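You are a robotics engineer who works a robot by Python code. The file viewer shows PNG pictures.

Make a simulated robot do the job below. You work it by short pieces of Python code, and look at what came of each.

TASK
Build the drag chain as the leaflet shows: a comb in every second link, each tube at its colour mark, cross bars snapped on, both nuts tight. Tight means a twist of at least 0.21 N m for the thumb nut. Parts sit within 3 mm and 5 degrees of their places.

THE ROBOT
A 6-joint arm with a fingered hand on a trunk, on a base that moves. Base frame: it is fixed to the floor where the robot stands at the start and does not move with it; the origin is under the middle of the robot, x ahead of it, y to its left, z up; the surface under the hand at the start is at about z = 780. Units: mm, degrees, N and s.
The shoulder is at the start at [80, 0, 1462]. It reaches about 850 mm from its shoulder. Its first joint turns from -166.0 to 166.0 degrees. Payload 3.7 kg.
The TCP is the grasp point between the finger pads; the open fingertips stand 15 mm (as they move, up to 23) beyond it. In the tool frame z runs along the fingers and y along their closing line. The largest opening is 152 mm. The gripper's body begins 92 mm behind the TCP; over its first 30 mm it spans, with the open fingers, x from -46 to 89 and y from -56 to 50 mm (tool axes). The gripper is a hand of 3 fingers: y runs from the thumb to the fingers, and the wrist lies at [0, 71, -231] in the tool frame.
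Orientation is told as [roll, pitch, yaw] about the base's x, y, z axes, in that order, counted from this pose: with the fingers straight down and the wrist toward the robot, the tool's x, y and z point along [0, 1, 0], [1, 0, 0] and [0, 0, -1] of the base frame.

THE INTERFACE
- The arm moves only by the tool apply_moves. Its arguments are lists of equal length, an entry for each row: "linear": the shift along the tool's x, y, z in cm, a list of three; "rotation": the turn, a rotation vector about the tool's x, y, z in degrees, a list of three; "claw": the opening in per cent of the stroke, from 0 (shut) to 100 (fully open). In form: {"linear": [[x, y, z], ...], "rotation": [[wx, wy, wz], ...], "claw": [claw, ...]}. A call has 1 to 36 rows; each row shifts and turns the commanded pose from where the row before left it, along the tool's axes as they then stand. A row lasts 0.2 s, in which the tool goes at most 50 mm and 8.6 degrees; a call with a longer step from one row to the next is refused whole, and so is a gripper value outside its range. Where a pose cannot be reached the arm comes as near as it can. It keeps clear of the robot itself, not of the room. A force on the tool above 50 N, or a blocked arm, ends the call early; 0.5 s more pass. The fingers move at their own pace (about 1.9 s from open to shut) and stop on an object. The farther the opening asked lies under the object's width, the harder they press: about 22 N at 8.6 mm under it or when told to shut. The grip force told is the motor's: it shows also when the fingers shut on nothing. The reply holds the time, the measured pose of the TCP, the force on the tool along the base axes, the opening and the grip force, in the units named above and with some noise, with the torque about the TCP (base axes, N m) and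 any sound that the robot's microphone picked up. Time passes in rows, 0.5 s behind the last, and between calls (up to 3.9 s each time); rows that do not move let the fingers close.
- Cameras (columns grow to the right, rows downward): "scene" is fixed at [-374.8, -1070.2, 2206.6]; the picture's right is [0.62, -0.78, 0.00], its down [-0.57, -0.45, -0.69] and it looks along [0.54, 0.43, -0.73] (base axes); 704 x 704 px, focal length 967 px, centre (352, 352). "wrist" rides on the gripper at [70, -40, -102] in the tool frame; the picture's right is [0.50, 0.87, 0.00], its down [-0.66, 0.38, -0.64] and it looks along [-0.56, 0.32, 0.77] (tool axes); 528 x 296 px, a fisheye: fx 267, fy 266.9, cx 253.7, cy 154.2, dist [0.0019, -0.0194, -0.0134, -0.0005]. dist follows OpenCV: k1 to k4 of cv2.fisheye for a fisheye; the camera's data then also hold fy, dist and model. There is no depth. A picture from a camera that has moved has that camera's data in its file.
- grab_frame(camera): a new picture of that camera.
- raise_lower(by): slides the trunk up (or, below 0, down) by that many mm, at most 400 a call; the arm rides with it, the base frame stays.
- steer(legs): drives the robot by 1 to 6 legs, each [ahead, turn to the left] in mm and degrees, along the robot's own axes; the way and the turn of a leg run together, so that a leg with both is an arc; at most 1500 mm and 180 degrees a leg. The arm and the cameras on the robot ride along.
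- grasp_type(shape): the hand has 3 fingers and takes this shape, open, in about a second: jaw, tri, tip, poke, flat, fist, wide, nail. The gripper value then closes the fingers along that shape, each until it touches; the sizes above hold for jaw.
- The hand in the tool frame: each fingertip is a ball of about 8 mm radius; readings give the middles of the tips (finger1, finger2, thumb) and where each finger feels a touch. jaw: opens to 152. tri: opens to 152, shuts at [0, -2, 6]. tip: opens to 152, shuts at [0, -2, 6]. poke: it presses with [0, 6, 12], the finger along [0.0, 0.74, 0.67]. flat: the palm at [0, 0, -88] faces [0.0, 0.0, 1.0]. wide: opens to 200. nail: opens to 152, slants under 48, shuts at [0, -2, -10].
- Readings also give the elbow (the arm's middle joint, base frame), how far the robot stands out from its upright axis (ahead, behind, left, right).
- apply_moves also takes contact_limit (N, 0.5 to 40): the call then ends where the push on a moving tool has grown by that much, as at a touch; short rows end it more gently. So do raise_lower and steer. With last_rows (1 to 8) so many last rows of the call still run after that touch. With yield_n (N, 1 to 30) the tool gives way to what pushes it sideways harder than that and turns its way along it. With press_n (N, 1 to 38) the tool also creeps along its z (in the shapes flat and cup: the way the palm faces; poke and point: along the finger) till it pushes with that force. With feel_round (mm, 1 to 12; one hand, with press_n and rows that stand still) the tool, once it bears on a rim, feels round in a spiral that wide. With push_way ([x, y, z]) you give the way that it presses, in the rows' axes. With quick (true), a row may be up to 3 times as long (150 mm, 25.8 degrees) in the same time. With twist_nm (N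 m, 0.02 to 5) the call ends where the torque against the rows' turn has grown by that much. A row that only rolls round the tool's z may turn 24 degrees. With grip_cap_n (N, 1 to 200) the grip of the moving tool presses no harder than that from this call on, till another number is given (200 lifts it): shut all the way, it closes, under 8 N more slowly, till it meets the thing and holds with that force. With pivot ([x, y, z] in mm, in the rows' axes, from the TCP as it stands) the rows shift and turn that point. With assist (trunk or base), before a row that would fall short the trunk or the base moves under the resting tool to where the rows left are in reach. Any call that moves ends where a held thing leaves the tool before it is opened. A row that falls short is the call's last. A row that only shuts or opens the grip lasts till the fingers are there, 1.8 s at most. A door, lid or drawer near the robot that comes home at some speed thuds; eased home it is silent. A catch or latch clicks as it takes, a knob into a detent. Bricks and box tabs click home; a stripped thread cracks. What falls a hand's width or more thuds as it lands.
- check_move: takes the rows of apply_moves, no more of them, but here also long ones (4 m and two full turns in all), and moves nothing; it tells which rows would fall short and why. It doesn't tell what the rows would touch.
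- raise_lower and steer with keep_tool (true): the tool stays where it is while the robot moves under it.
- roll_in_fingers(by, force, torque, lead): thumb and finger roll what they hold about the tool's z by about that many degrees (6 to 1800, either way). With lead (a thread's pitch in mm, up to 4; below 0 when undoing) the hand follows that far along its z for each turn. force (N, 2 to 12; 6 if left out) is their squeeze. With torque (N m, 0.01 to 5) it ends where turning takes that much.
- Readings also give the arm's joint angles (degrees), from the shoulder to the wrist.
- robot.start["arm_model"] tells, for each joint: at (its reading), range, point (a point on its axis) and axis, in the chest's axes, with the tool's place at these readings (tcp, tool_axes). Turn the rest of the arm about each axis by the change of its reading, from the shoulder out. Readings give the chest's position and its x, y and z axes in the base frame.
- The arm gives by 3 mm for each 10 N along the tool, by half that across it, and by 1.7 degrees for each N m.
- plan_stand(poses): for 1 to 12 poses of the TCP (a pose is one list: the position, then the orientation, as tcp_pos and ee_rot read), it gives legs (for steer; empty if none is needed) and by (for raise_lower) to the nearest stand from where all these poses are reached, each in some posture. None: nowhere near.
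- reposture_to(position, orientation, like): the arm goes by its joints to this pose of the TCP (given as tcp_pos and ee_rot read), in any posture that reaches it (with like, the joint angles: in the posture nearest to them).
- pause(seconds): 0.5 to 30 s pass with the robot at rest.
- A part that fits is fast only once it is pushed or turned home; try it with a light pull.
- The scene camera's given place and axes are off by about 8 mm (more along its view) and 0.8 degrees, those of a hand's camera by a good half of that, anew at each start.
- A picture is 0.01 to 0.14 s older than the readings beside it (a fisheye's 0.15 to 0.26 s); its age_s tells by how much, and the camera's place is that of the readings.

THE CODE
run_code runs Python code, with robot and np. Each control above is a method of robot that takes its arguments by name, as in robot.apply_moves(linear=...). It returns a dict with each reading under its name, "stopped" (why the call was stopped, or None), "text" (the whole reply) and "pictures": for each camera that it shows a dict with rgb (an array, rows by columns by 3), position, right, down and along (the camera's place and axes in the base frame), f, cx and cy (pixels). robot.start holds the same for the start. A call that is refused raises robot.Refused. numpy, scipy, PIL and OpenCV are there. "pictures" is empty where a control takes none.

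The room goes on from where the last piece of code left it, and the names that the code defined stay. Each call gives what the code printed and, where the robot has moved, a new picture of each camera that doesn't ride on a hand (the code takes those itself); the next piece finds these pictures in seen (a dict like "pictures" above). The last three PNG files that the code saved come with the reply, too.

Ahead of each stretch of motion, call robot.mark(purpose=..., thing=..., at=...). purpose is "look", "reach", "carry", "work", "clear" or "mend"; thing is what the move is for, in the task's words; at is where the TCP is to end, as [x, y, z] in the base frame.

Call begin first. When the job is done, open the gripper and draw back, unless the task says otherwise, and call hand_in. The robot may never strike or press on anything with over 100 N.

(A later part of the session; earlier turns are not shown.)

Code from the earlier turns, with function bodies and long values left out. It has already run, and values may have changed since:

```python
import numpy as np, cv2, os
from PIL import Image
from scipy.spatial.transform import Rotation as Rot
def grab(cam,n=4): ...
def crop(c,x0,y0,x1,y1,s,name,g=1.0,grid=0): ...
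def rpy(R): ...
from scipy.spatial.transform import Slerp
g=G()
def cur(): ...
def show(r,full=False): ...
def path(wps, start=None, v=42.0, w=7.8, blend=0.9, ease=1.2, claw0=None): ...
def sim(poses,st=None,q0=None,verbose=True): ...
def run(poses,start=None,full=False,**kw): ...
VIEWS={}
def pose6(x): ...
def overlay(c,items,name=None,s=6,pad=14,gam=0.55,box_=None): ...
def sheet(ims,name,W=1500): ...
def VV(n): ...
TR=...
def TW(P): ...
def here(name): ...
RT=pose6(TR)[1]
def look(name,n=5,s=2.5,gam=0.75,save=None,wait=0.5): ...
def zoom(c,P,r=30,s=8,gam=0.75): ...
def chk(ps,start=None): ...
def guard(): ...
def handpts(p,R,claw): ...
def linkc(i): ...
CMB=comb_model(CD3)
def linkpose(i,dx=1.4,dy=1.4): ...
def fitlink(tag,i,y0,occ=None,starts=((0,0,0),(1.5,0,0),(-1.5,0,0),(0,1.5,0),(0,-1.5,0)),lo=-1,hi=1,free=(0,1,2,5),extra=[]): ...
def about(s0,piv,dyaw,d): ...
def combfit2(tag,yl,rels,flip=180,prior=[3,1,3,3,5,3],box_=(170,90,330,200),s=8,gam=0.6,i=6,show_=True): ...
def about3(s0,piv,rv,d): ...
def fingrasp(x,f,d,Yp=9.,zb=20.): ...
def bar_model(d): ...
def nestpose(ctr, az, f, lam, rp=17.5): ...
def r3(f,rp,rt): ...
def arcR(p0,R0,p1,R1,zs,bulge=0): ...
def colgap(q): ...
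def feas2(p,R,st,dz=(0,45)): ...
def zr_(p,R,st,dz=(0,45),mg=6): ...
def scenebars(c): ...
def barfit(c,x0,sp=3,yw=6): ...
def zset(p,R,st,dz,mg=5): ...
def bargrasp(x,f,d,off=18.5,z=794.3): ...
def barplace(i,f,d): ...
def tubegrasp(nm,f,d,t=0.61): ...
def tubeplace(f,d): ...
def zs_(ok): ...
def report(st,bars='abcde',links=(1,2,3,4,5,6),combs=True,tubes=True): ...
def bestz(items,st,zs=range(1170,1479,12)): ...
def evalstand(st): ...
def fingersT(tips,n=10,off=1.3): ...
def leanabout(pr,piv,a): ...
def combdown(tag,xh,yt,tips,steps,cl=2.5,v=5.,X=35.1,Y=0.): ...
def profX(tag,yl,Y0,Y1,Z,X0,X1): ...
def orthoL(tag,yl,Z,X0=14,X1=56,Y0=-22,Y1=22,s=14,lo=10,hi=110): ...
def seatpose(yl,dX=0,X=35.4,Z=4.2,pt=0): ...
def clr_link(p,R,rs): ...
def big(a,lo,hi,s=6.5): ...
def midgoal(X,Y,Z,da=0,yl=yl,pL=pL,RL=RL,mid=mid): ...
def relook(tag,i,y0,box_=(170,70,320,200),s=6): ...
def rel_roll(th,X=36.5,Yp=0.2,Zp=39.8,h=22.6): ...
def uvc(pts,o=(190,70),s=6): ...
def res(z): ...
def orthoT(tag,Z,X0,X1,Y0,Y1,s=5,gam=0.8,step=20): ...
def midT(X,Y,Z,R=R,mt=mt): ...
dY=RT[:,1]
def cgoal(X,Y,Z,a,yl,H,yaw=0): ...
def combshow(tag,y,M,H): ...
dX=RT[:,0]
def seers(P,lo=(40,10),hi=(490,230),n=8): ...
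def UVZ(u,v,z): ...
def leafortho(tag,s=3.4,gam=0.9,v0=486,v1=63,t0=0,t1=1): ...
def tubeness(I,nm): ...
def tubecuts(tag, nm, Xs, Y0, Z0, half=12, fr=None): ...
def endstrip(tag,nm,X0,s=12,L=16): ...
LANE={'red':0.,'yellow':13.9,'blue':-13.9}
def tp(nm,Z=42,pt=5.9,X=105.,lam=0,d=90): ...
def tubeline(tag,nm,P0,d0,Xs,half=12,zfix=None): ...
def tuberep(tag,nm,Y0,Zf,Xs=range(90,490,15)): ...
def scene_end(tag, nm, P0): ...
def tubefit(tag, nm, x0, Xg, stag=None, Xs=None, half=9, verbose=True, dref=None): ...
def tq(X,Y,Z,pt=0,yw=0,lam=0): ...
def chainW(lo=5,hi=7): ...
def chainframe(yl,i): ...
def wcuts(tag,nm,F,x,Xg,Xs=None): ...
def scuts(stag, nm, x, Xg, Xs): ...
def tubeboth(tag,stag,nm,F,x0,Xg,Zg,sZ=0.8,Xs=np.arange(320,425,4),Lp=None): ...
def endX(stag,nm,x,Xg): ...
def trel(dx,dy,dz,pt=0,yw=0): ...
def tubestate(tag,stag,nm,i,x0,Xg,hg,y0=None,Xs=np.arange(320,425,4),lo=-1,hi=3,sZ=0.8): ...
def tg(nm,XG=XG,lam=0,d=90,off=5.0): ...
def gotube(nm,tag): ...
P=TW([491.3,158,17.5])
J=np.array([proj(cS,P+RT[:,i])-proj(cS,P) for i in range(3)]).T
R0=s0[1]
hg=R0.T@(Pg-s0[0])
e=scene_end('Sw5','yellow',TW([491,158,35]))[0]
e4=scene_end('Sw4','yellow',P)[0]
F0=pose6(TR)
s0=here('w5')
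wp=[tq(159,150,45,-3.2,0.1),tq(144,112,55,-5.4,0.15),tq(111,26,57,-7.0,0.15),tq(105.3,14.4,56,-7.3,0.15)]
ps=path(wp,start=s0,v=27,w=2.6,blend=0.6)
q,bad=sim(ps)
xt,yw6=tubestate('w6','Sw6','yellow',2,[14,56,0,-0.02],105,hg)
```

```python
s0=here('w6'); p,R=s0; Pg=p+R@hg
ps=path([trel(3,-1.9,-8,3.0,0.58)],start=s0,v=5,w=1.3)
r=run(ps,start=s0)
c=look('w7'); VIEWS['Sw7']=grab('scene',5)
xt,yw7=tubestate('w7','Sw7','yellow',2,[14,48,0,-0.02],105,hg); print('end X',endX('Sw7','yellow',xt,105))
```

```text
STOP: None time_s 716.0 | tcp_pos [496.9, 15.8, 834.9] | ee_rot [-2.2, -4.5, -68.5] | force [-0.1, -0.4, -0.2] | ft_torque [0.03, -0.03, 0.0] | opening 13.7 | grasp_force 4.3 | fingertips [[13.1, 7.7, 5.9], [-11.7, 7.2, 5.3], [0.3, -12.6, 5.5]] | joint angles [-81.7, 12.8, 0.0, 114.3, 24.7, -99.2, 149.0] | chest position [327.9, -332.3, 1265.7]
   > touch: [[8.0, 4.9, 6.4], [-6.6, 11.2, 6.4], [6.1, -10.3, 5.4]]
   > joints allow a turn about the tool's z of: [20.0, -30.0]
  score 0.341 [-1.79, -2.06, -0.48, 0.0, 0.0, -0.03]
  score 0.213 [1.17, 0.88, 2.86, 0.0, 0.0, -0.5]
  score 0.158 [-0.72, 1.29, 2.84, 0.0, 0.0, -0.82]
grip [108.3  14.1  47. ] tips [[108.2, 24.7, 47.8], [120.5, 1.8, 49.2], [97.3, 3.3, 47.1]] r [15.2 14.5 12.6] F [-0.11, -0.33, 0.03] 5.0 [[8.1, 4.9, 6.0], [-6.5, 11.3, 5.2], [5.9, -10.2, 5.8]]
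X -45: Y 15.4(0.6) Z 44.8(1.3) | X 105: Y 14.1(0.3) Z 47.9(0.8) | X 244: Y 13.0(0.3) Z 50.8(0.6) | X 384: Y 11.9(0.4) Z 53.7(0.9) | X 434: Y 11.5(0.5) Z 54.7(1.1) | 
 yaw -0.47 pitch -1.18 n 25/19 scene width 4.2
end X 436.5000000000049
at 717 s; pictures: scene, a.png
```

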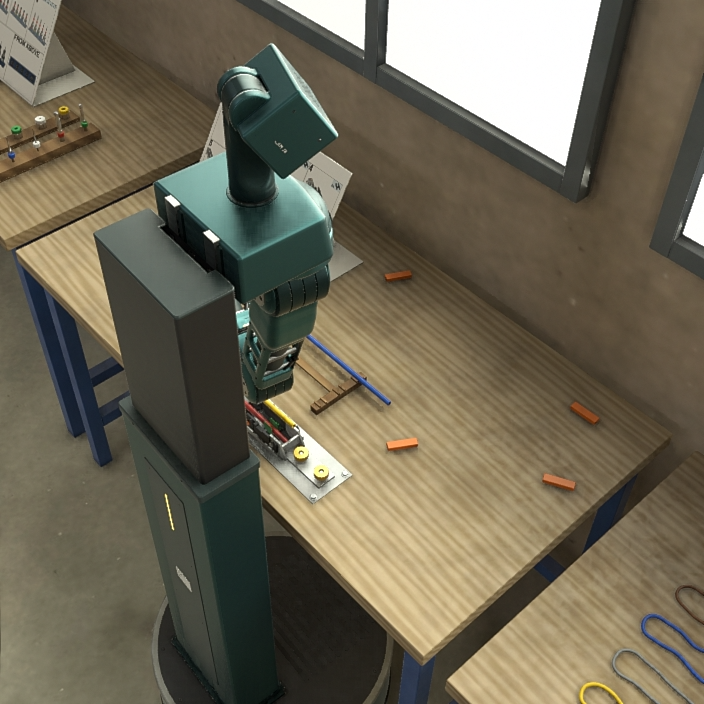

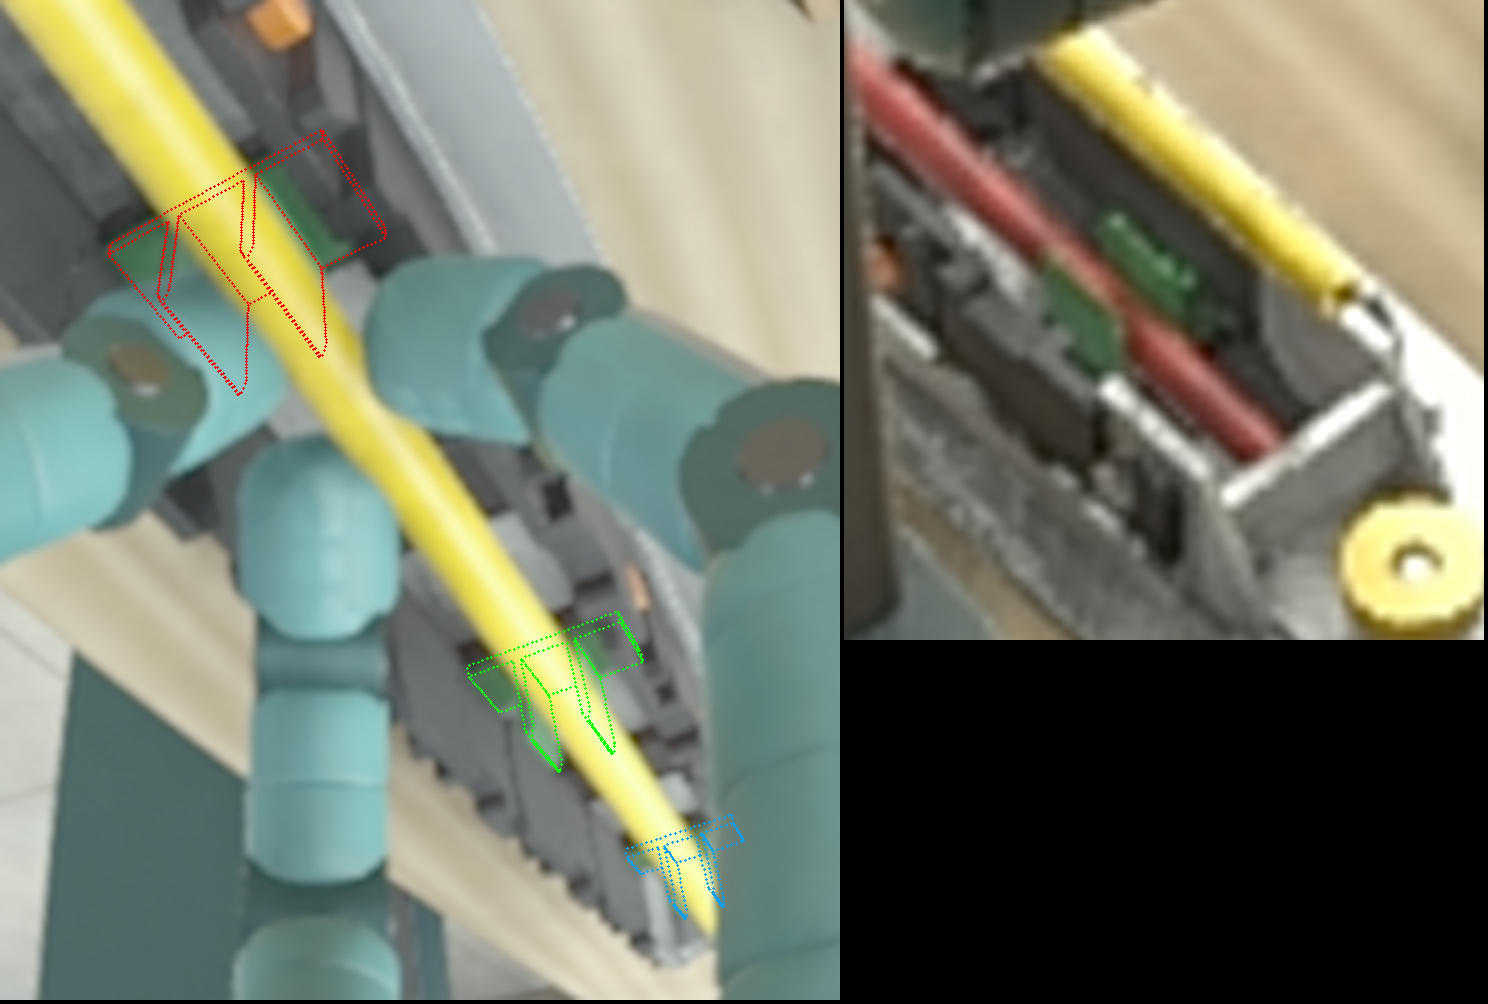

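```python
s0=here('w7'); p,R=s0; Pg=p+R@hg
ps=[trel(-0.6,0,-0.5,0.4,0.3),trel(-1.2,-0.1,-1.3,1.2,0.5),trel(-1.2,-0.1,-2.2,2.1,0.5),trel(-1.2,-0.1,-3.0,3.0,0.5),trel(-1.2,-0.1,-3.8,3.9,0.5),trel(-1.2,-0.1,-4.6,4.8,0.5),trel(-1.2,-0.1,-5.4,5.7,0.5),trel(-1.2,-0.1,-5.8,6.4,0.5)]
r=run(ps,start=s0,contact_limit=3)
c=look('w8'); VIEWS['Sw8']=grab('scene',5)
xt,yw8=tubestate('w8','Sw8','yellow',2,[14,42,0,-0.09],105,hg)
```

```text
STOP: None time_s 718.6 | tcp_pos [496.4, 15.0, 831.5] | ee_rot [1.3, 1.3, -68.1] | force [0.2, 0.2, -0.3] | ft_torque [0.04, 0.0, -0.04] | opening 14.3 | grasp_force 4.7 | fingertips [[13.1, 7.7, 5.9], [-12.1, 6.8, 4.8], [0.3, -12.6, 5.5]] | joint angles [-80.8, 7.9, 0.0, 118.3, 26.2, -92.5, 145.6] | chest position [327.9, -332.6, 1265.7]
   > touch: [[8.2, 5.2, 5.9], [-7.0, 10.7, 4.6], [5.9, -10.0, 6.3]]
   > joints allow a turn about the tool's z of: [20.0, -40.0]
  score 0.193 [0.02, 0.86, 1.36, 0.0, 0.0, -1.03]
  score 0.192 [0.31, 1.27, 1.7, 0.0, 0.0, -1.06]
  score 0.130 [-0.54, -0.12, -1.92, 0.0, 0.0, -0.01]
grip [107.2  11.2  41.1] tips [[107.0, 21.8, 41.9], [119.7, 0.0, 42.4], [96.6, 0.2, 42.5]] r [15.2 13.9 12.6] F [0.18, -0.17, -0.13] 4.4 [[7.8, 4.7, 6.0], [-7.3, 10.5, 4.8], [5.5, -10.1, 6.0]]
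X -45: Y 8.5(0.6) Z 58.1(1.3) | X 105: Y 11.3(0.3) Z 42.2(0.8) | X 244: Y 13.9(0.3) Z 27.4(0.7) | X 384: Y 16.5(0.5) Z 12.5(1.1) | X 434: Y 17.4(0.6) Z 7.2(1.3) | 
 yaw 1.07 pitch 6.09 n 24/14 scene width 3.9
at 719 s; pictures: scene, a.png
```

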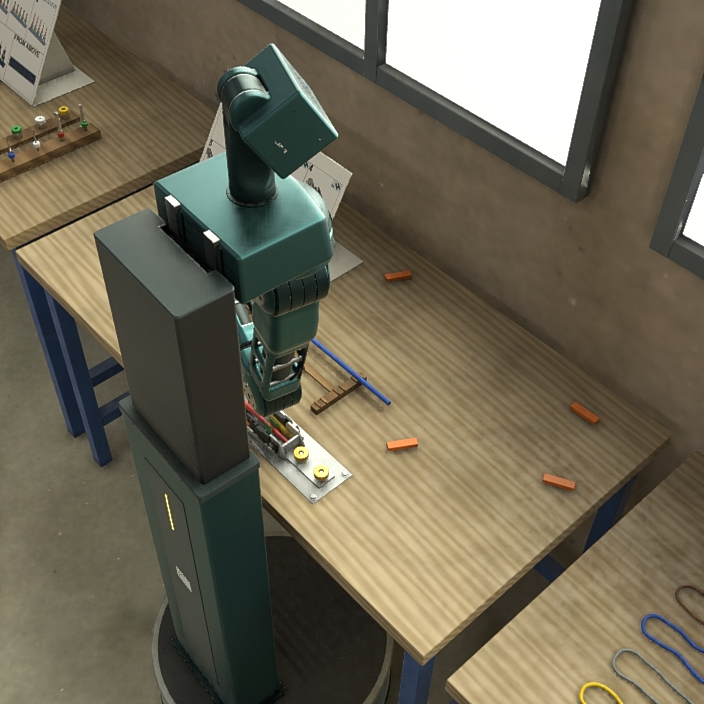

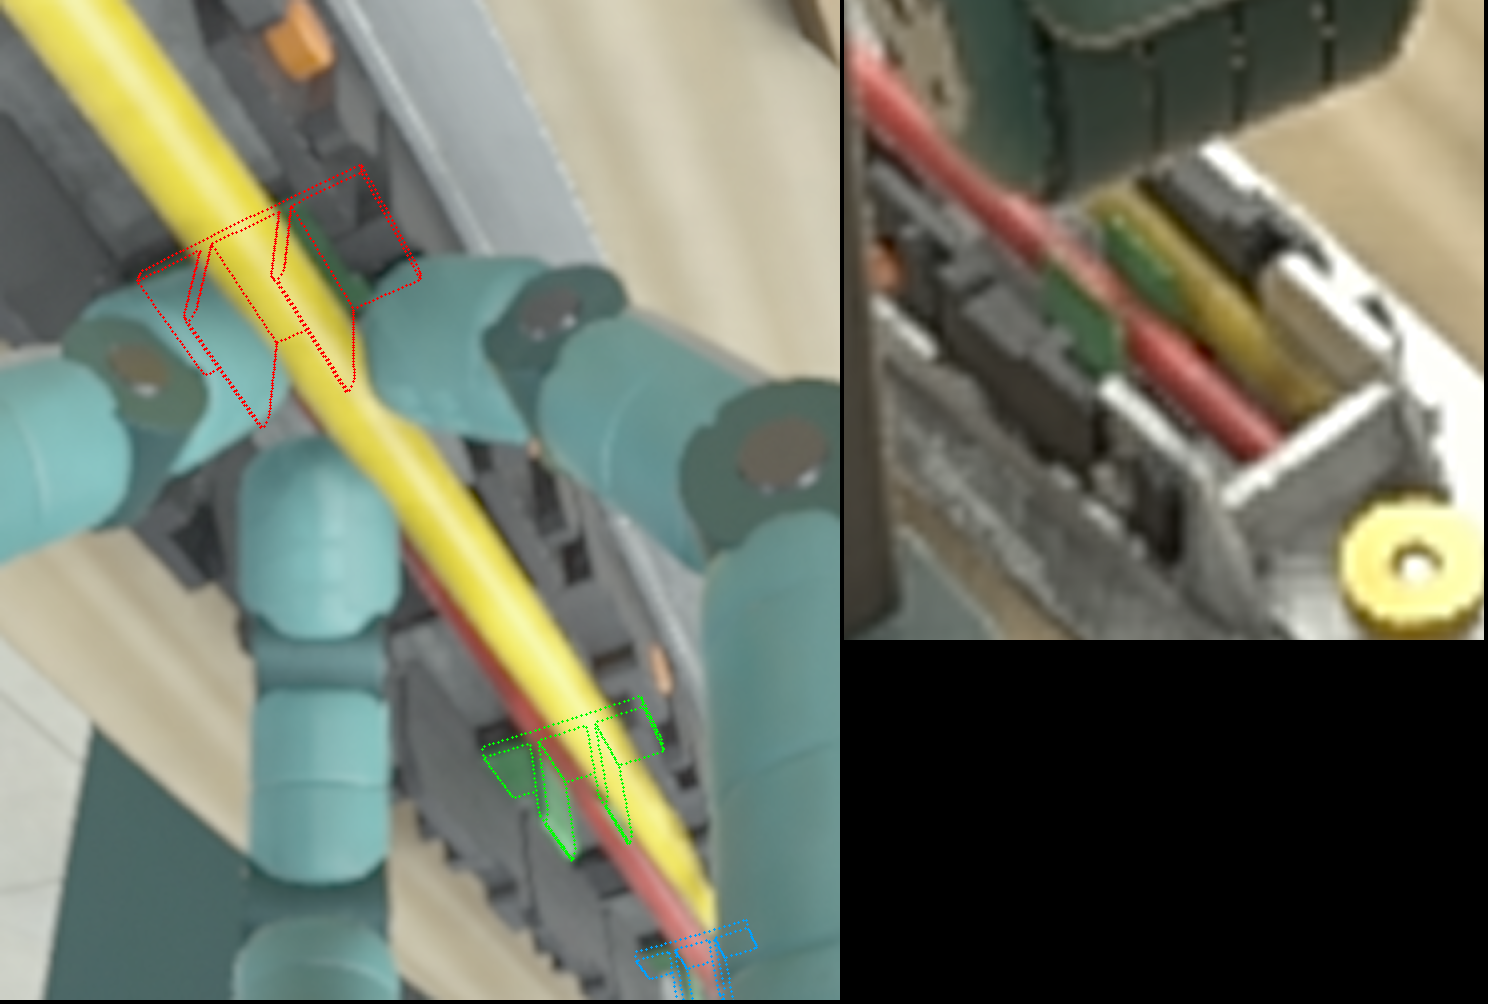

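```python
def tubestate(tag,stag,nm,i,x0,Xg,hg,y0=None,Xs=np.arange(320,425,4),lo=-1,hi=3,sZ=0.8,lying=()):
    x0=np.array(x0,float); y0=linkpose(i,0.5,0.3)+[0,0,-0.5,0,0,0] if y0 is None else y0
    occ=[np.array([TW([X,x0[0]+Y,x0[1]+x0[3]*(X-Xg)+Z]) for X in (-50,434) for Y in (-6,6) for Z in (-5,5)])]+[np.array([TW([X,LANE[n_]+Y,12.3+Z]) for X in (-50,434) for Y in (-5,5) for Z in (-5,5)]) for n_ in lying]
    y,M=fitlink(tag,i,y0,starts=[(dx,dy,dz) for dx in (-2,0,2) for dy in (-2.4,-1.2,0,1.2) for dz in (0,)],lo=lo,hi=hi,occ=occ); F=chainframe(y,i); p,R=here(tag); gp=(p+R@hg-F[0])@F[1]; tips=VIEWS[tag]['tips']
    print('grip',gp.round(1),'tips',((p+tips@R.T-F[0])@F[1]).round(1).tolist(),'r',np.hypot(*tips[:,:2].T).round(1),'F',g.last.get('mean force'),g.last['grasp_force'],g.last.get('touch'))
    x=tubeboth(tag,stag,nm,F,x0,Xg,gp[2]+0.5,Xs=Xs,sZ=sZ)
    im=overlay(VV(tag),[(M,pose6(y),occ)]+[(CMB,seatpose(y,69.7*(j-i)),occ) for j in (2,4,6) if j>=i-1],s=3.6,box_=(150,0,380,290))
    sheet([im,zoom(VV(stag),TW([400,0,25]),r=32,s=10)],'a.png'); return x,y
xt,yw8=tubestate('w8','Sw8','yellow',2,[14,42,0,-0.1],105,hg,lying=['red'])
```

```text
score 0.285 [0.55, -2.23, 1.22, 0.0, 0.0, -0.06]
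  score 0.285 [0.51, -2.2, 1.03, 0.0, 0.0, -0.09]
  score 0.284 [0.56, -2.24, 1.32, 0.0, 0.0, -0.05]
  score 0.284 [0.55, -2.23, 1.33, 0.0, 0.0, -0.05]
grip [106.9  13.6  41.2] tips [[106.8, 24.3, 42.0], [119.1, 2.3, 42.6], [96.1, 2.8, 42.6]] r [15.2 13.9 12.6] F [0.18, -0.17, -0.13] 4.4 [[7.8, 4.7, 6.0], [-7.3, 10.5, 4.8], [5.5, -10.1, 6.0]]
X -45: Y 12.8(0.6) Z 56.1(1.3) | X 105: Y 13.7(0.3) Z 41.8(0.8) | X 244: Y 14.4(0.3) Z 28.6(0.7) | X 384: Y 15.2(0.5) Z 15.3(1.2) | X 434: Y 15.5(0.6) Z 10.5(1.4) | 
 yaw 0.32 pitch 5.45 n 23/15 scene width 4.0
at 719 s; pictures: a.png
```

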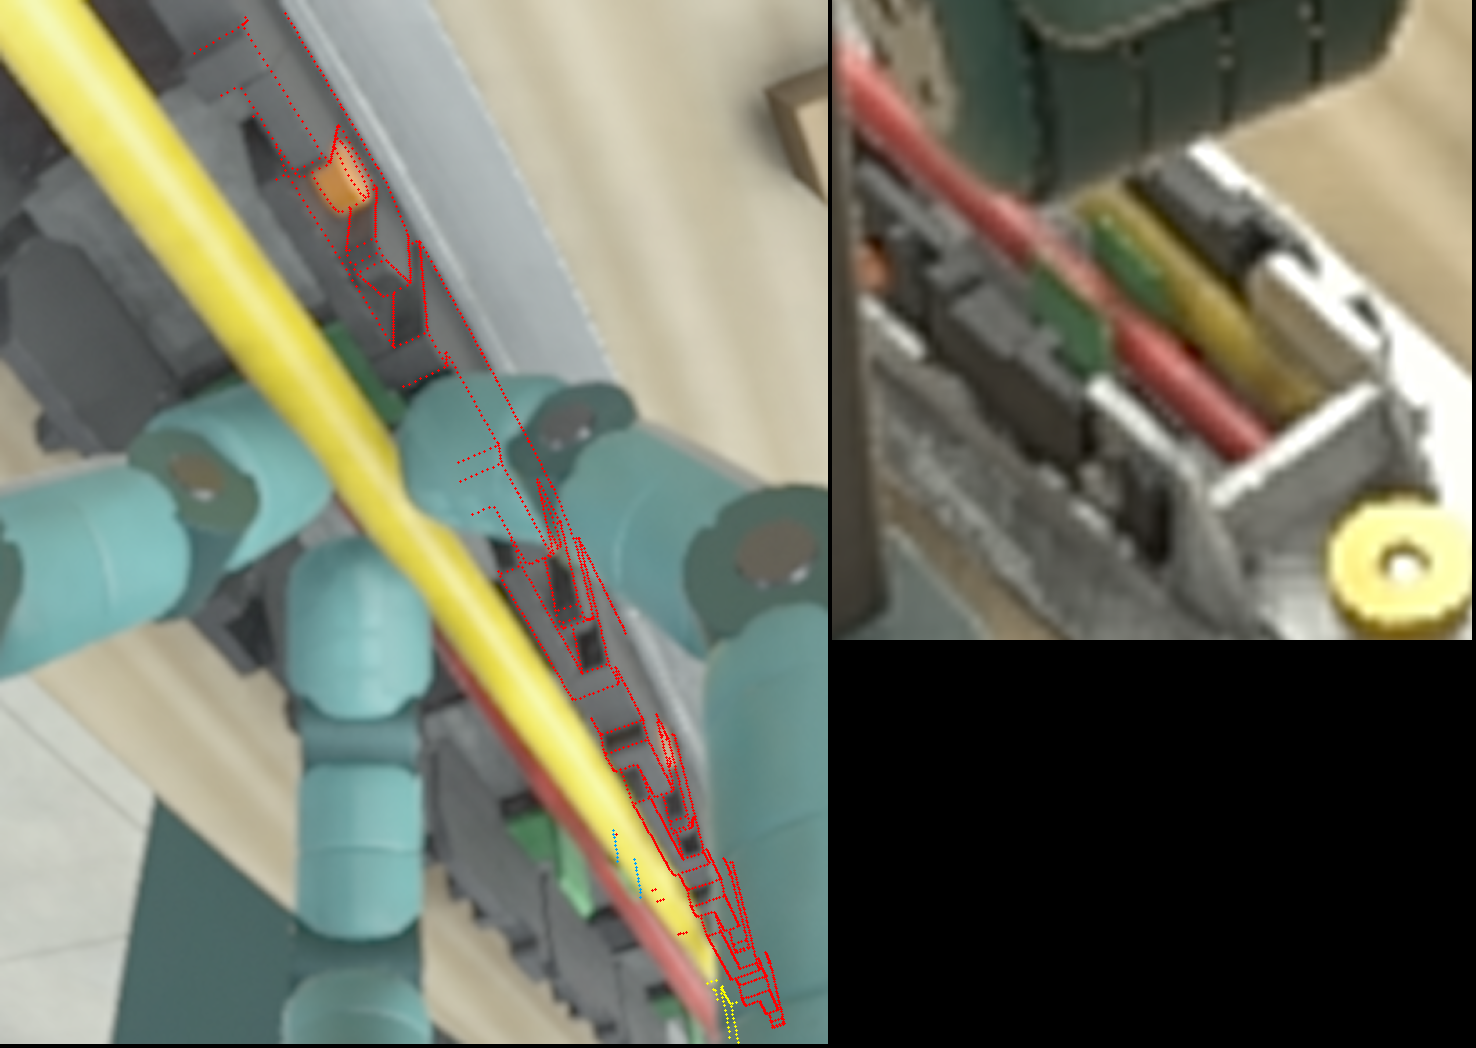

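```python
robot.mark(purpose='clear',thing='yellow tube',at=cur()[0].round(1).tolist())
cl=[8.5,8.5,11.5,11.5,15.,15.]
r=show(robot.apply_moves(linear=[[0,0,0]]*6,rotation=[[0,0,0]]*6,claw=cl,grip_cap_n=2)); g.claw=15.
c=look('w9'); VIEWS['Sw9']=grab('scene',5); crop(VV('w9'),0,0,528,296,2.6,'b.png',g=0.65)
Image.fromarray(zoom(VV('Sw9'),TW([400,0,25]),r=32,s=10)).save('a.png'); print(np.hypot(*c['tips'][:,:2].T).round(1),g.last.get('touch'))
```

```text
STOP: None time_s 721.2 | tcp_pos [496.1, 15.5, 830.2] | ee_rot [1.3, 1.4, -68.0] | force [0.4, 0.3, -0.1] | ft_torque [-0.01, 0.02, 0.0] | opening 23.9 | grasp_force 0.2 | fingertips [[16.9, 10.4, 6.2], [-17.4, 9.7, 5.8], [0.1, -19.9, 6.0]] | joint angles [-80.8, 8.0, 0.0, 118.1, 26.2, -92.5, 145.5] | chest position [327.9, -332.5, 1265.7]
   > mean force: [0.04, -0.07, -0.14]
   > joints allow a turn about the tool's z of: [20.0, -40.0]
[19.8 19.9 19.9] None
at 722 s; pictures: scene, b.png, a.png
```

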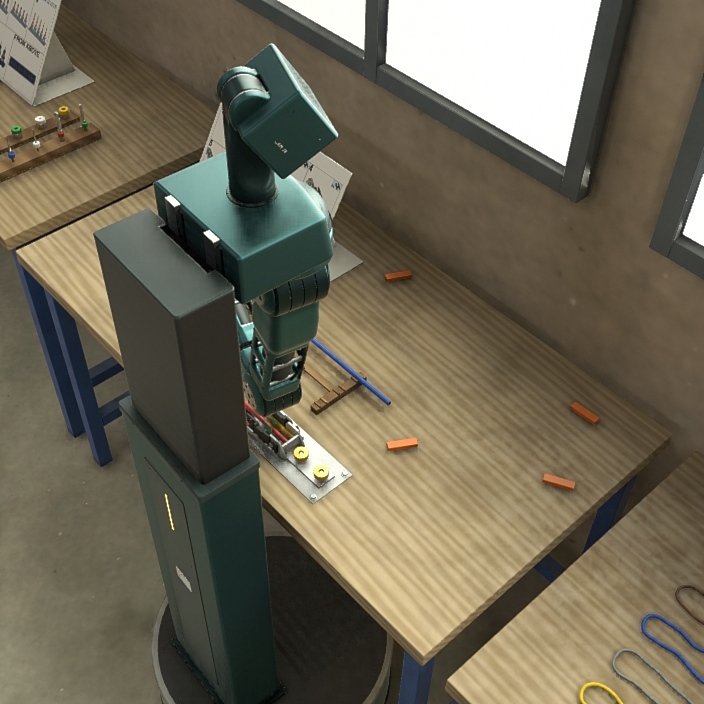

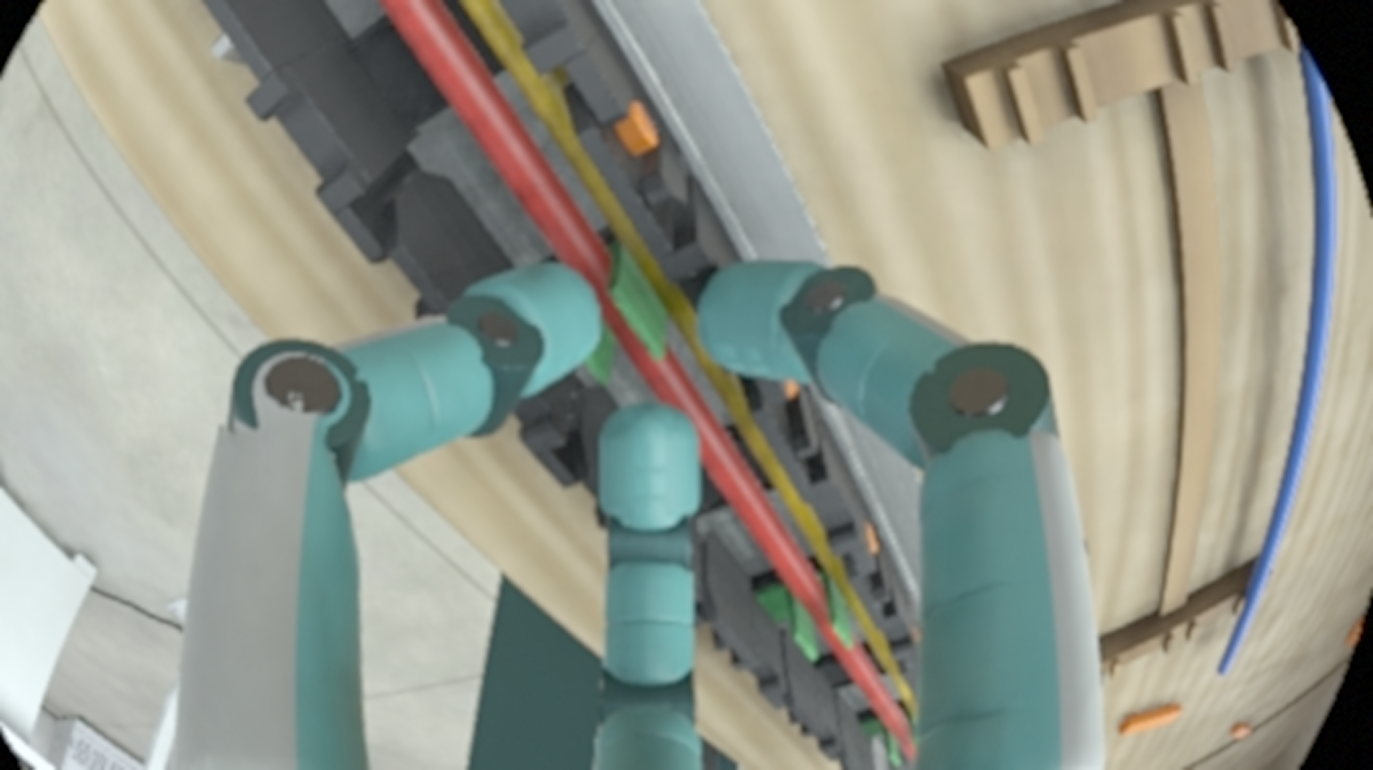

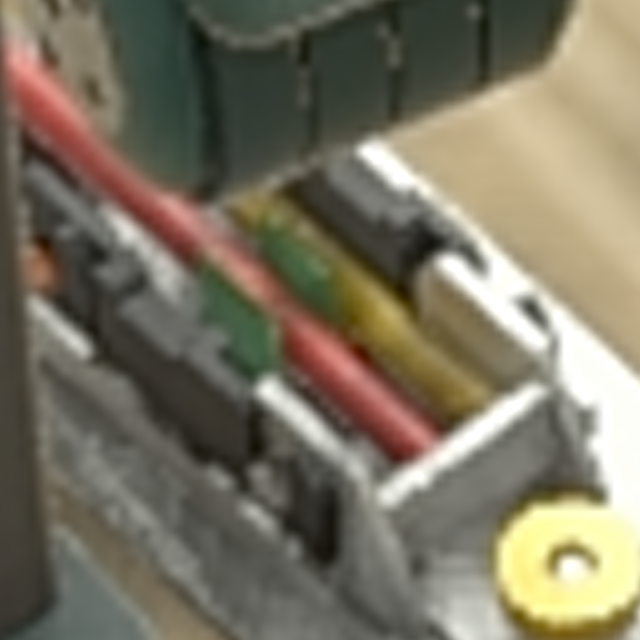

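```python
guard(); s0=here('w9'); G=tg('blue',162.,off=4.6); G=(G[0]+[0,0,1.0],G[1])
sl=Slerp([0,1],Rot.from_matrix([s0[1],G[1]])); a=(s0[0]-TR[:3])@RT; b=(G[0]-TR[:3])@RT; print(b)
wp=[(TW([a[0]+2,a[1]+4,63]),sl(0.1).as_matrix(),19),(TW([a[0]+(b[0]-a[0])*0.35,75,60]),sl(0.6).as_matrix(),25),(G[0]+[0,0,24],G[1],25),G+(25,)]
ps=path(wp,start=s0,v=32,w=6,blend=0.6); q,bad=sim(ps); assert not bad
for p,R,c_ in ps:
    Hp,rr=handpts(p,R,c_); L=(Hp-TR[:3])@RT; print(((p-TR[:3])@RT).round(),np.round(min([(np.hypot(max(abs(l[1])-28.8,0),max(l[2]-35.5,0))-r_) for l,r_ in zip(L,rr)]),1),np.round(min([np.hypot(l[1]-205.2,l[2]-17.6)-5-r_ for l,r_ in zip(L,rr)]),1),end=' | ')
chk(ps,s0)
```

```text
[162.  200.6  24.3]
rows 9 margin 9 maxdq 5 leaflet 41 armlow 872 end [-48.0, 14.0, 104.0, 39.0, -103.0, 120.0]  
[110.  13.  57.] 5.3 146.0 | [117.  38.  62.] 10.1 126.9 | [125.  67.  60.] 21.5 103.1 | [133.  96.  58.] 46.4 74.7 | [141. 125.  55.] 74.0 47.5 | [149. 154.  53.] 102.0 23.3 | [157. 183.  50.] 127.0 12.2 | [162. 200.  36.] 137.9 8.1 | [162. 201.  24.] 135.7 3.5 | every row is in reach
fingertips at the last pose, as now bent (base frame): [[698.0, -73.0, 800.0], [667.0, -85.0, 800.0], [672.0, -50.0, 800.0]]
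at 722 s; pictures: scene
```

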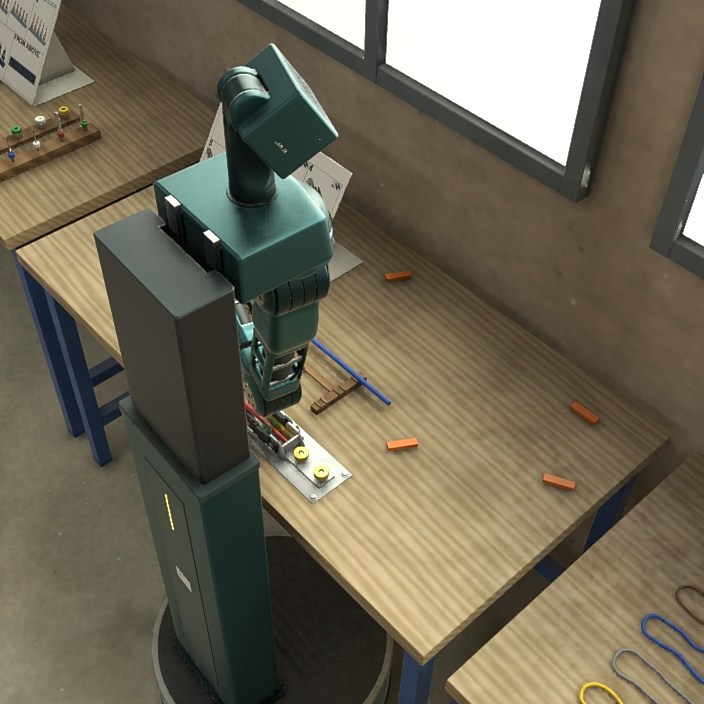

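```python
robot.mark(purpose='reach',thing='blue tube',at=G[0].round(1).tolist())
r=run(ps,start=s0)
c=look('x1'); crop(VV('x1'),0,0,528,296,2.6,'b.png',g=0.75); VIEWS['Sx1']=grab('scene',5)
o=tuberep('x1','blue',205.2,lambda X:17.6); p,R=here('x1'); print('tcp',((p-TR[:3])@RT).round(1),((G[0]-TR[:3])@RT).round(1),np.round(rpy(R),2))
```

```text
STOP: None time_s 724.0 | tcp_pos [677.6, -69.6, 806.7] | ee_rot [0.1, 0.2, -69.1] | force [-0.3, 1.0, -0.1] | ft_torque [0.02, 0.01, 0.01] | opening 38.6 | grasp_force 0.1 | fingertips [[23.3, 12.8, 5.7], [-23.9, 14.1, 5.8], [-0.3, -26.8, 6.0]] | joint angles [-47.6, 14.4, 0.0, 103.6, 39.7, -102.4, 119.0] | chest position [327.8, -332.4, 1265.7]
   > joints allow a turn about the tool's z of: [50.0, -20.0]
tips [[160.2, 228.7, 18.7], [185.1, 188.5, 18.4], [137.9, 188.3, 18.4]] r [26.6 27.7 26.8] F [-0.48, -0.25, 0.18] T [-0.01, 0.04, -0.01] grip 0.0 None
105: 204.4 w10.0 | 120: 204.1 w10.0 | 150: 204.3 w9.8 | 165: 204.1 w10.0 | 210: 204.5 w9.8 | 225: 204.5 w9.8 | 240: 204.5 w9.8 | 255: 204.5 w9.8 | 270: 204.7 w9.5 | 285: 204.7 w10.0 | 300: 204.5 w9.8 | 315: 204.7 w10.0 | 330: 204.7 w10.0 | 346: 204.4 w12.0
tcp [160.9 202.1  24.3] [162.  200.6  24.3] [  0.2   0.2 -69.2]
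at 724 s; pictures: scene, b.png
```

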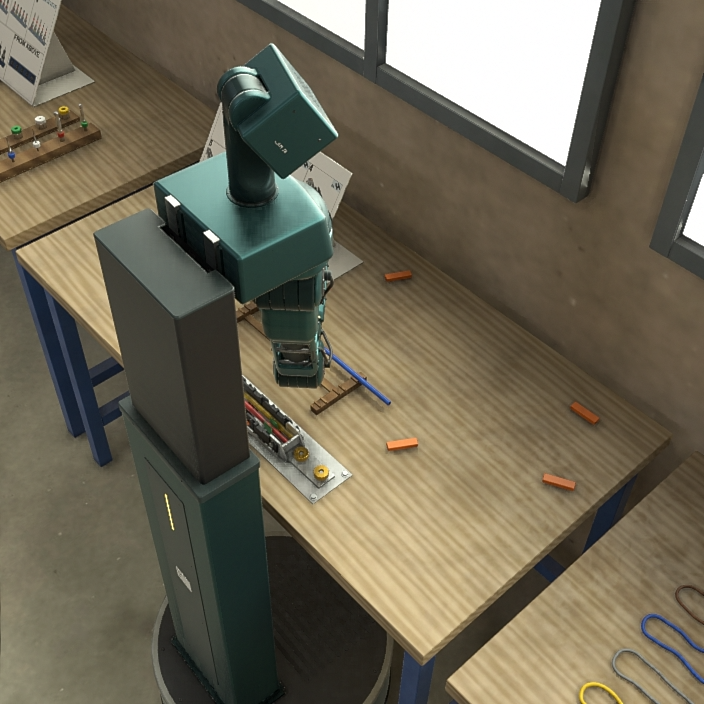

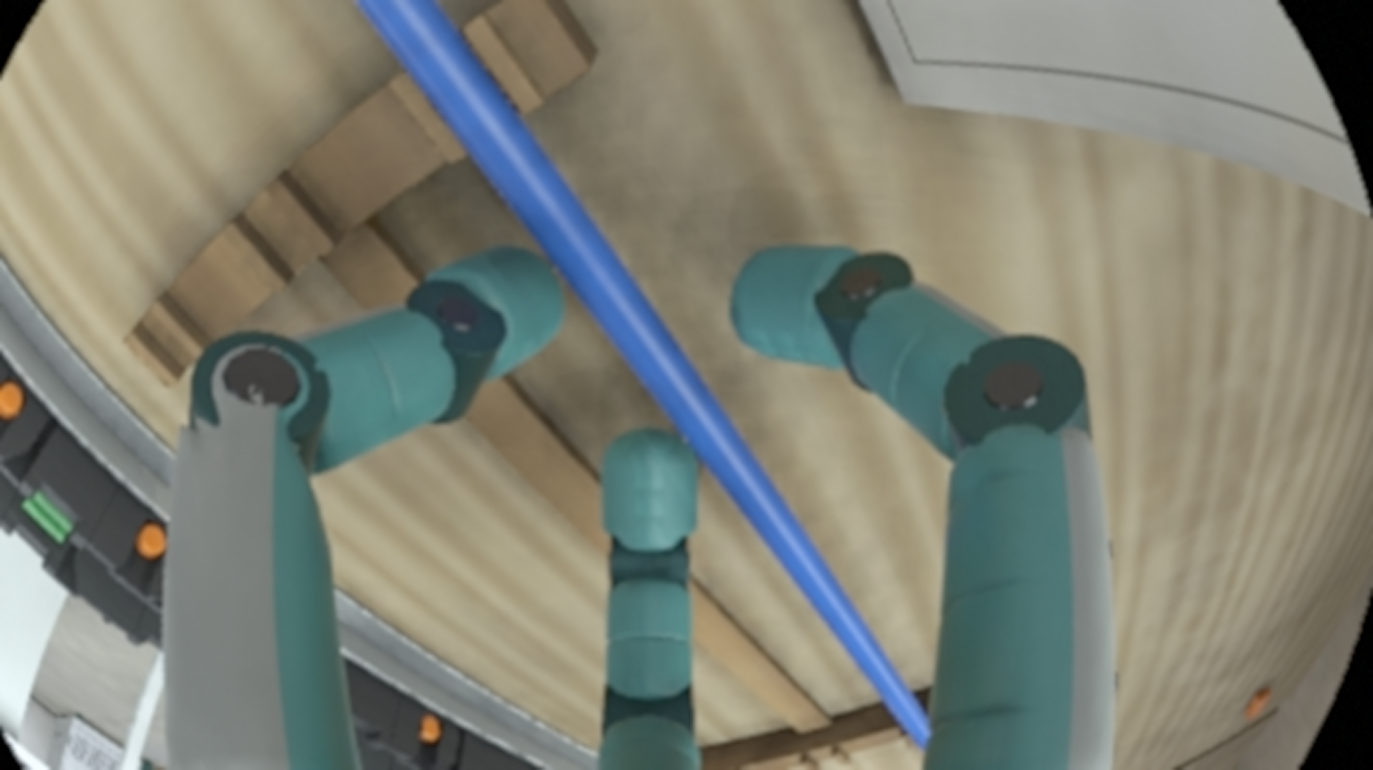

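```python
s0=here('x1'); p,R=s0; G2=(p-dY*2.2+dX*0.5-[0,0,0.2],R)
r=run([G2+(22,),G2+(7,)],start=s0,grip_cap_n=5)
c=look('x2'); crop(VV('x2'),0,0,528,296,2.6,'b.png',g=0.75); VIEWS['Sx2']=grab('scene',5)
o=tuberep('x2','blue',205.2,lambda X:17.6); p,R=here('x2'); print('tcp',((p-TR[:3])@RT).round(1),c['tips'].tolist())
Pb=TW([491.3,205.7,17.5]); print([scene_end(k,'blue',Pb)[0].round(1) for k in ('Sc','Sx1','Sx2')])
xt=tubeboth('x2','Sx2','blue',F0,[205,17.8,0,0],162,17.8,Xs=np.arange(420,484,3))
```

```text
STOP: None time_s 726.0 | tcp_pos [676.2, -68.6, 807.6] | ee_rot [0.2, 0.2, -69.1] | force [0.5, 0.2, -0.4] | ft_torque [-0.02, 0.01, 0.02] | opening 17.4 | grasp_force 4.3 | fingertips [[13.6, 7.9, 5.0], [-10.5, 6.7, 4.9], [0.4, -14.6, 5.4]] | joint angles [-48.0, 14.2, 0.0, 104.1, 39.6, -102.3, 119.3] | chest position [327.9, -332.5, 1265.7]
   > touch: [[8.3, 5.3, 4.8], [-6.8, 9.6, 4.9], [6.3, -9.8, 4.9]]
   > joints allow a turn about the tool's z of: [50.0, -20.0]
tips [[162.0, 216.6, 18.3], [172.9, 194.1, 19.6], [149.0, 192.8, 19.2]] r [16.8 12.5 14.6] F [0.04, -0.07, -0.04] T [0.01, -0.01, 0.0] grip 4.9 [[9.0, 5.3, 5.2], [-5.4, 9.7, 4.8], [6.1, -10.3, 4.8]]
105: 204.0 w10.2 | 120: 203.9 w10.0 | 210: 204.5 w9.8 | 225: 204.5 w9.8 | 240: 204.5 w9.8 | 255: 204.7 w10.0 | 270: 204.8 w9.8 | 285: 204.8 w9.8 | 300: 204.8 w9.8
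tcp [161.9 199.8  24.5] [[14.4, 8.6, 6.3], [-10.5, 6.7, 4.9], [0.4, -14.6, 5.4]]
[array([388.8, 403. ]), array([388.8, 402.9]), array([389.2, 402.8])]
X -45: Y 203.5(0.6) Z 18.3(1.5) | X 105: Y 204.0(0.4) Z 17.9(1.0) | X 244: Y 204.6(0.3) Z 17.6(0.6) | X 384: Y 205.2(0.3) Z 17.2(0.6) | X 434: Y 205.4(0.4) Z 17.1(0.7) | 
 yaw 0.23 pitch 0.15 n 24/22 scene width 4.2
at 727 s; pictures: scene, b.png
```

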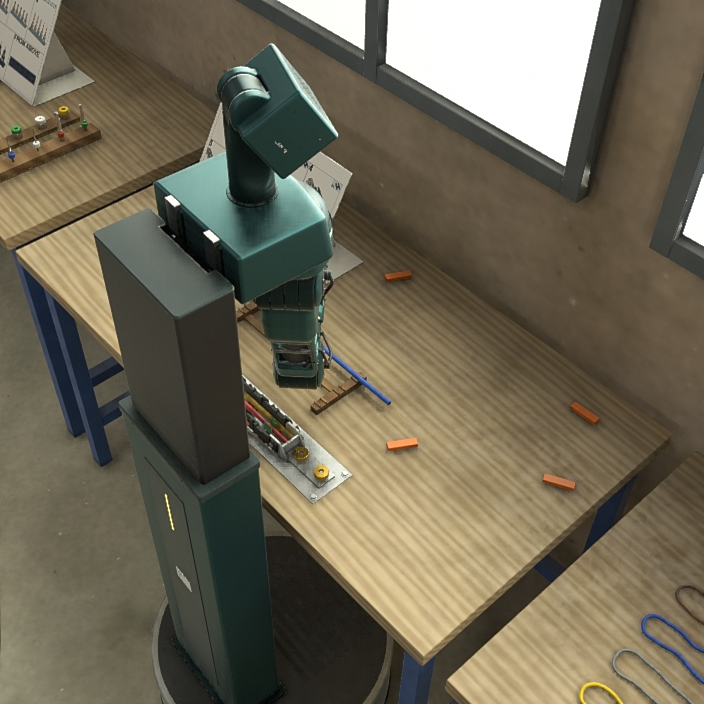

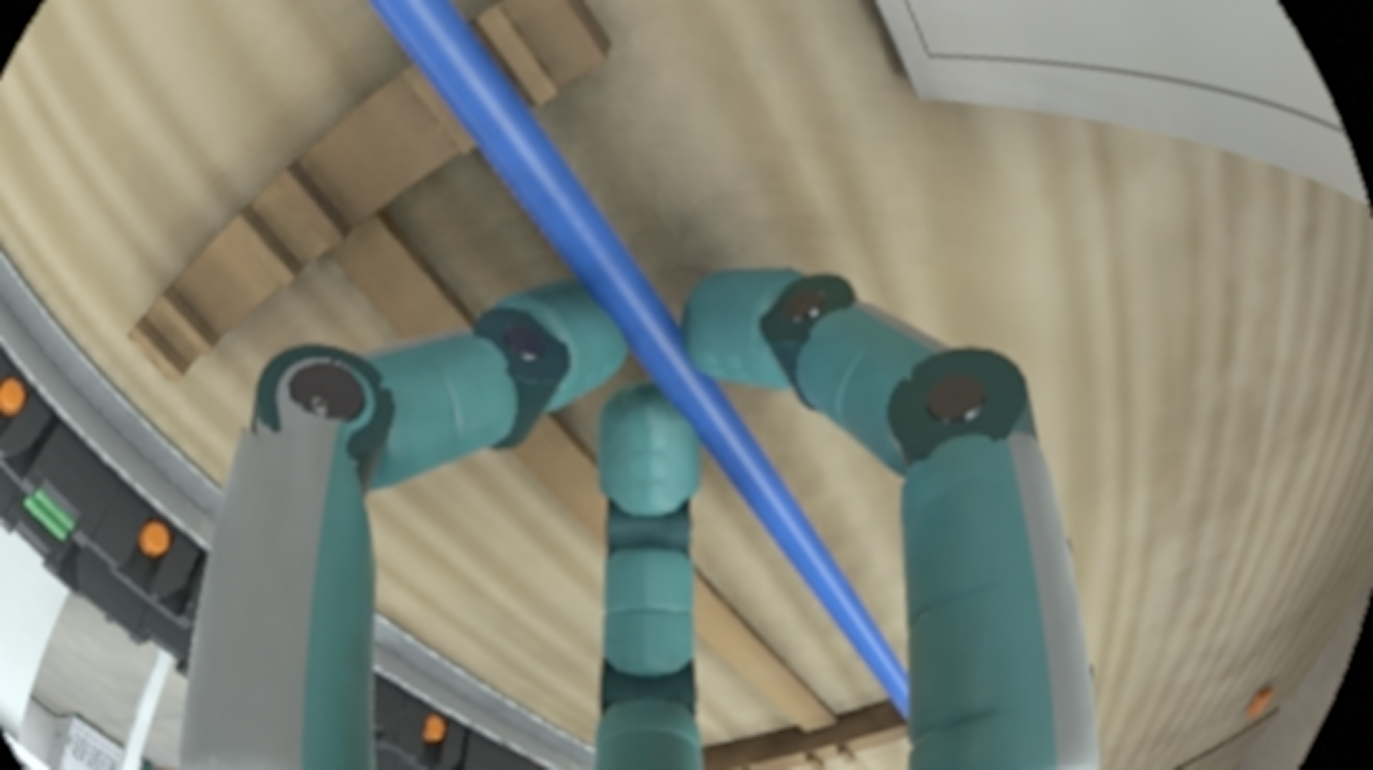

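```python
s0=here('x2'); Pg=TW([161.9,204.3,17.8]); R0=s0[1]; hg=R0.T@(Pg-s0[0]); print(hg.round(1))
wp=[tq(161.5,203.5,35,-2.2)+(5,),tq(152,170,45,-3.2),tq(128,70,56,-4.4),tq(109,2,57,-4.6),tq(105.5,-13.6,55,-4.6)]
ps=path(wp,start=s0,v=30,w=2.0,blend=0.6,claw0=5); q,bad=sim(ps); assert not bad
for i,(p,R,c_) in enumerate(ps):
    ptc=np.degrees(Rot.from_matrix(R@R0.T).as_rotvec()@RT[:,1]); gp=(p+R@hg-TR[:3])@RT; t=0.2*i+0.4; a=min(1.7*t,2.4+0.65*(t-1.4))+ptc; print(gp.round(),'%.1f'%ptc,'end Z %.0f'%(gp[2]-329*np.sin(np.radians(a))),end=' | ')
robot.mark(purpose='carry',thing='blue tube',at=tq(105.5,-13.6,45,1)[0].round(1).tolist())
r=run(ps,start=s0,grip_cap_n=6.5)
c=look('x3'); VIEWS['Sx3']=grab('scene',5)
xt,yx3=tubestate('x3','Sx3','blue',2,[-14,55,0,0],105,hg,lying=[]); print('end X',endX('Sx3','blue',xt,105))
```

```text
[3.9 2.3 6.8]
rows 10 margin 8 maxdq 5 leaflet 52 armlow 878 end [-86.0, 13.0, 116.0, 22.0, -99.0, 153.0]  
[162. 204.  24.] -0.8 end Z 25 | [159. 195.  37.] -2.4 end Z 45 | [152. 168.  45.] -3.2 end Z 55 | [145. 140.  48.] -3.6 end Z 59 | [138. 112.  51.] -3.9 end Z 62 | [131.  83.  55.] -4.2 end Z 65 | [124.  55.  56.] -4.4 end Z 67 | [116.  26.  57.] -4.5 end Z 67 | [108.  -2.  56.] -4.6 end Z 66 | [105. -14.  55.] -4.6 end Z 65 | STOP: None time_s 729.0 | tcp_pos [470.8, 21.7, 843.6] | ee_rot [-2.2, -3.8, -69.1] | force [-0.2, -0.5, -0.6] | ft_torque [0.01, -0.01, 0.0] | opening 15.6 | grasp_force 6.7 | fingertips [[14.4, 8.6, 6.3], [-9.5, 6.0, 3.7], [0.0, -11.9, 5.0]] | joint angles [-85.9, 12.8, 0.0, 116.0, 22.6, -98.8, 153.4] | chest position [328.0, -332.4, 1265.7]
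   > touch: [[9.3, 4.9, 5.0], [-4.1, 9.8, 5.7], [5.8, -8.4, 4.8]]
   > joints allow a turn about the tool's z of: [20.0, -40.0]
  score 0.371 [-0.89, -0.67, 0.35, 0.0, 0.0, 0.17]
  score 0.371 [-0.88, -0.64, 0.3, 0.0, 0.0, 0.08]
  score 0.369 [-0.96, -0.55, 0.39, 0.0, 0.0, 0.06]
  score 0.367 [-1.0, -0.44, 0.52, 0.0, 0.0, 0.04]
grip [106.1 -12.1  53.7] tips [[106.2, 0.2, 54.2], [115.7, -21.8, 57.5], [95.7, -22.5, 54.7]] r [16.8 11.2 11.9] F [-0.12, -0.1, -0.08] 6.0 [[9.1, 4.5, 4.9], [-3.7, 9.5, 5.3], [6.1, -9.6, 5.2]]
Traceback (most recent call last):
  File "code341", line 9, in <module>
    xt,yx3=tubestate('x3','Sx3','blue',2,[-14,55,0,0],105,hg,lying=[]); print('end X',endX('Sx3','blue',xt,105))
           ~~~~~~~~~^^^^^^^^^^^^^^^^^^^^^^^^^^^^^^^^^^^^^^^^^^^^^^^^^^
  File "code336", line 6, in tubestate
    x=tubeboth(tag,stag,nm,F,x0,Xg,gp[2]+0.5,Xs=Xs,sZ=sZ)
  File "code318", line 26, in tubeboth
    s=least_squares(f,x,loss='soft_l1',x_scale=[1,1,0.01,0.01]); x=s.x
  File "code318", line 23, in f
    r1=((L(X)-Pl)*N).sum(1)/(0.6*D/130)
         ~~~~^~~
ValueError: operands could not be broadcast together with shapes (0,3) (0,)
at 730 s; pictures: scene
```

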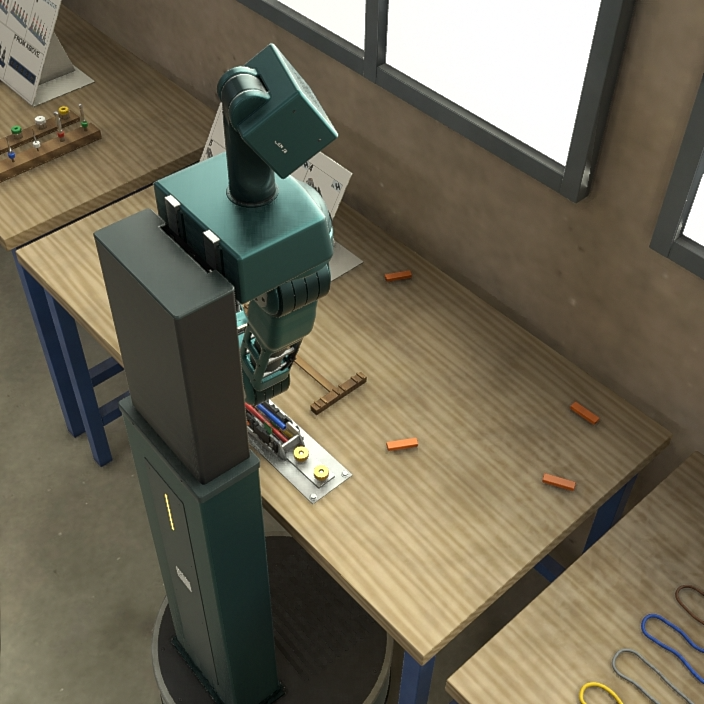

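```python
crop(VV('x3'),0,0,528,296,2.6,'b.png',g=0.7); Image.fromarray(zoom(VV('Sx3'),TW([400,0,25]),r=36,s=10)).save('a.png')
```

```text
at 730 s; pictures: b.png, a.png
```

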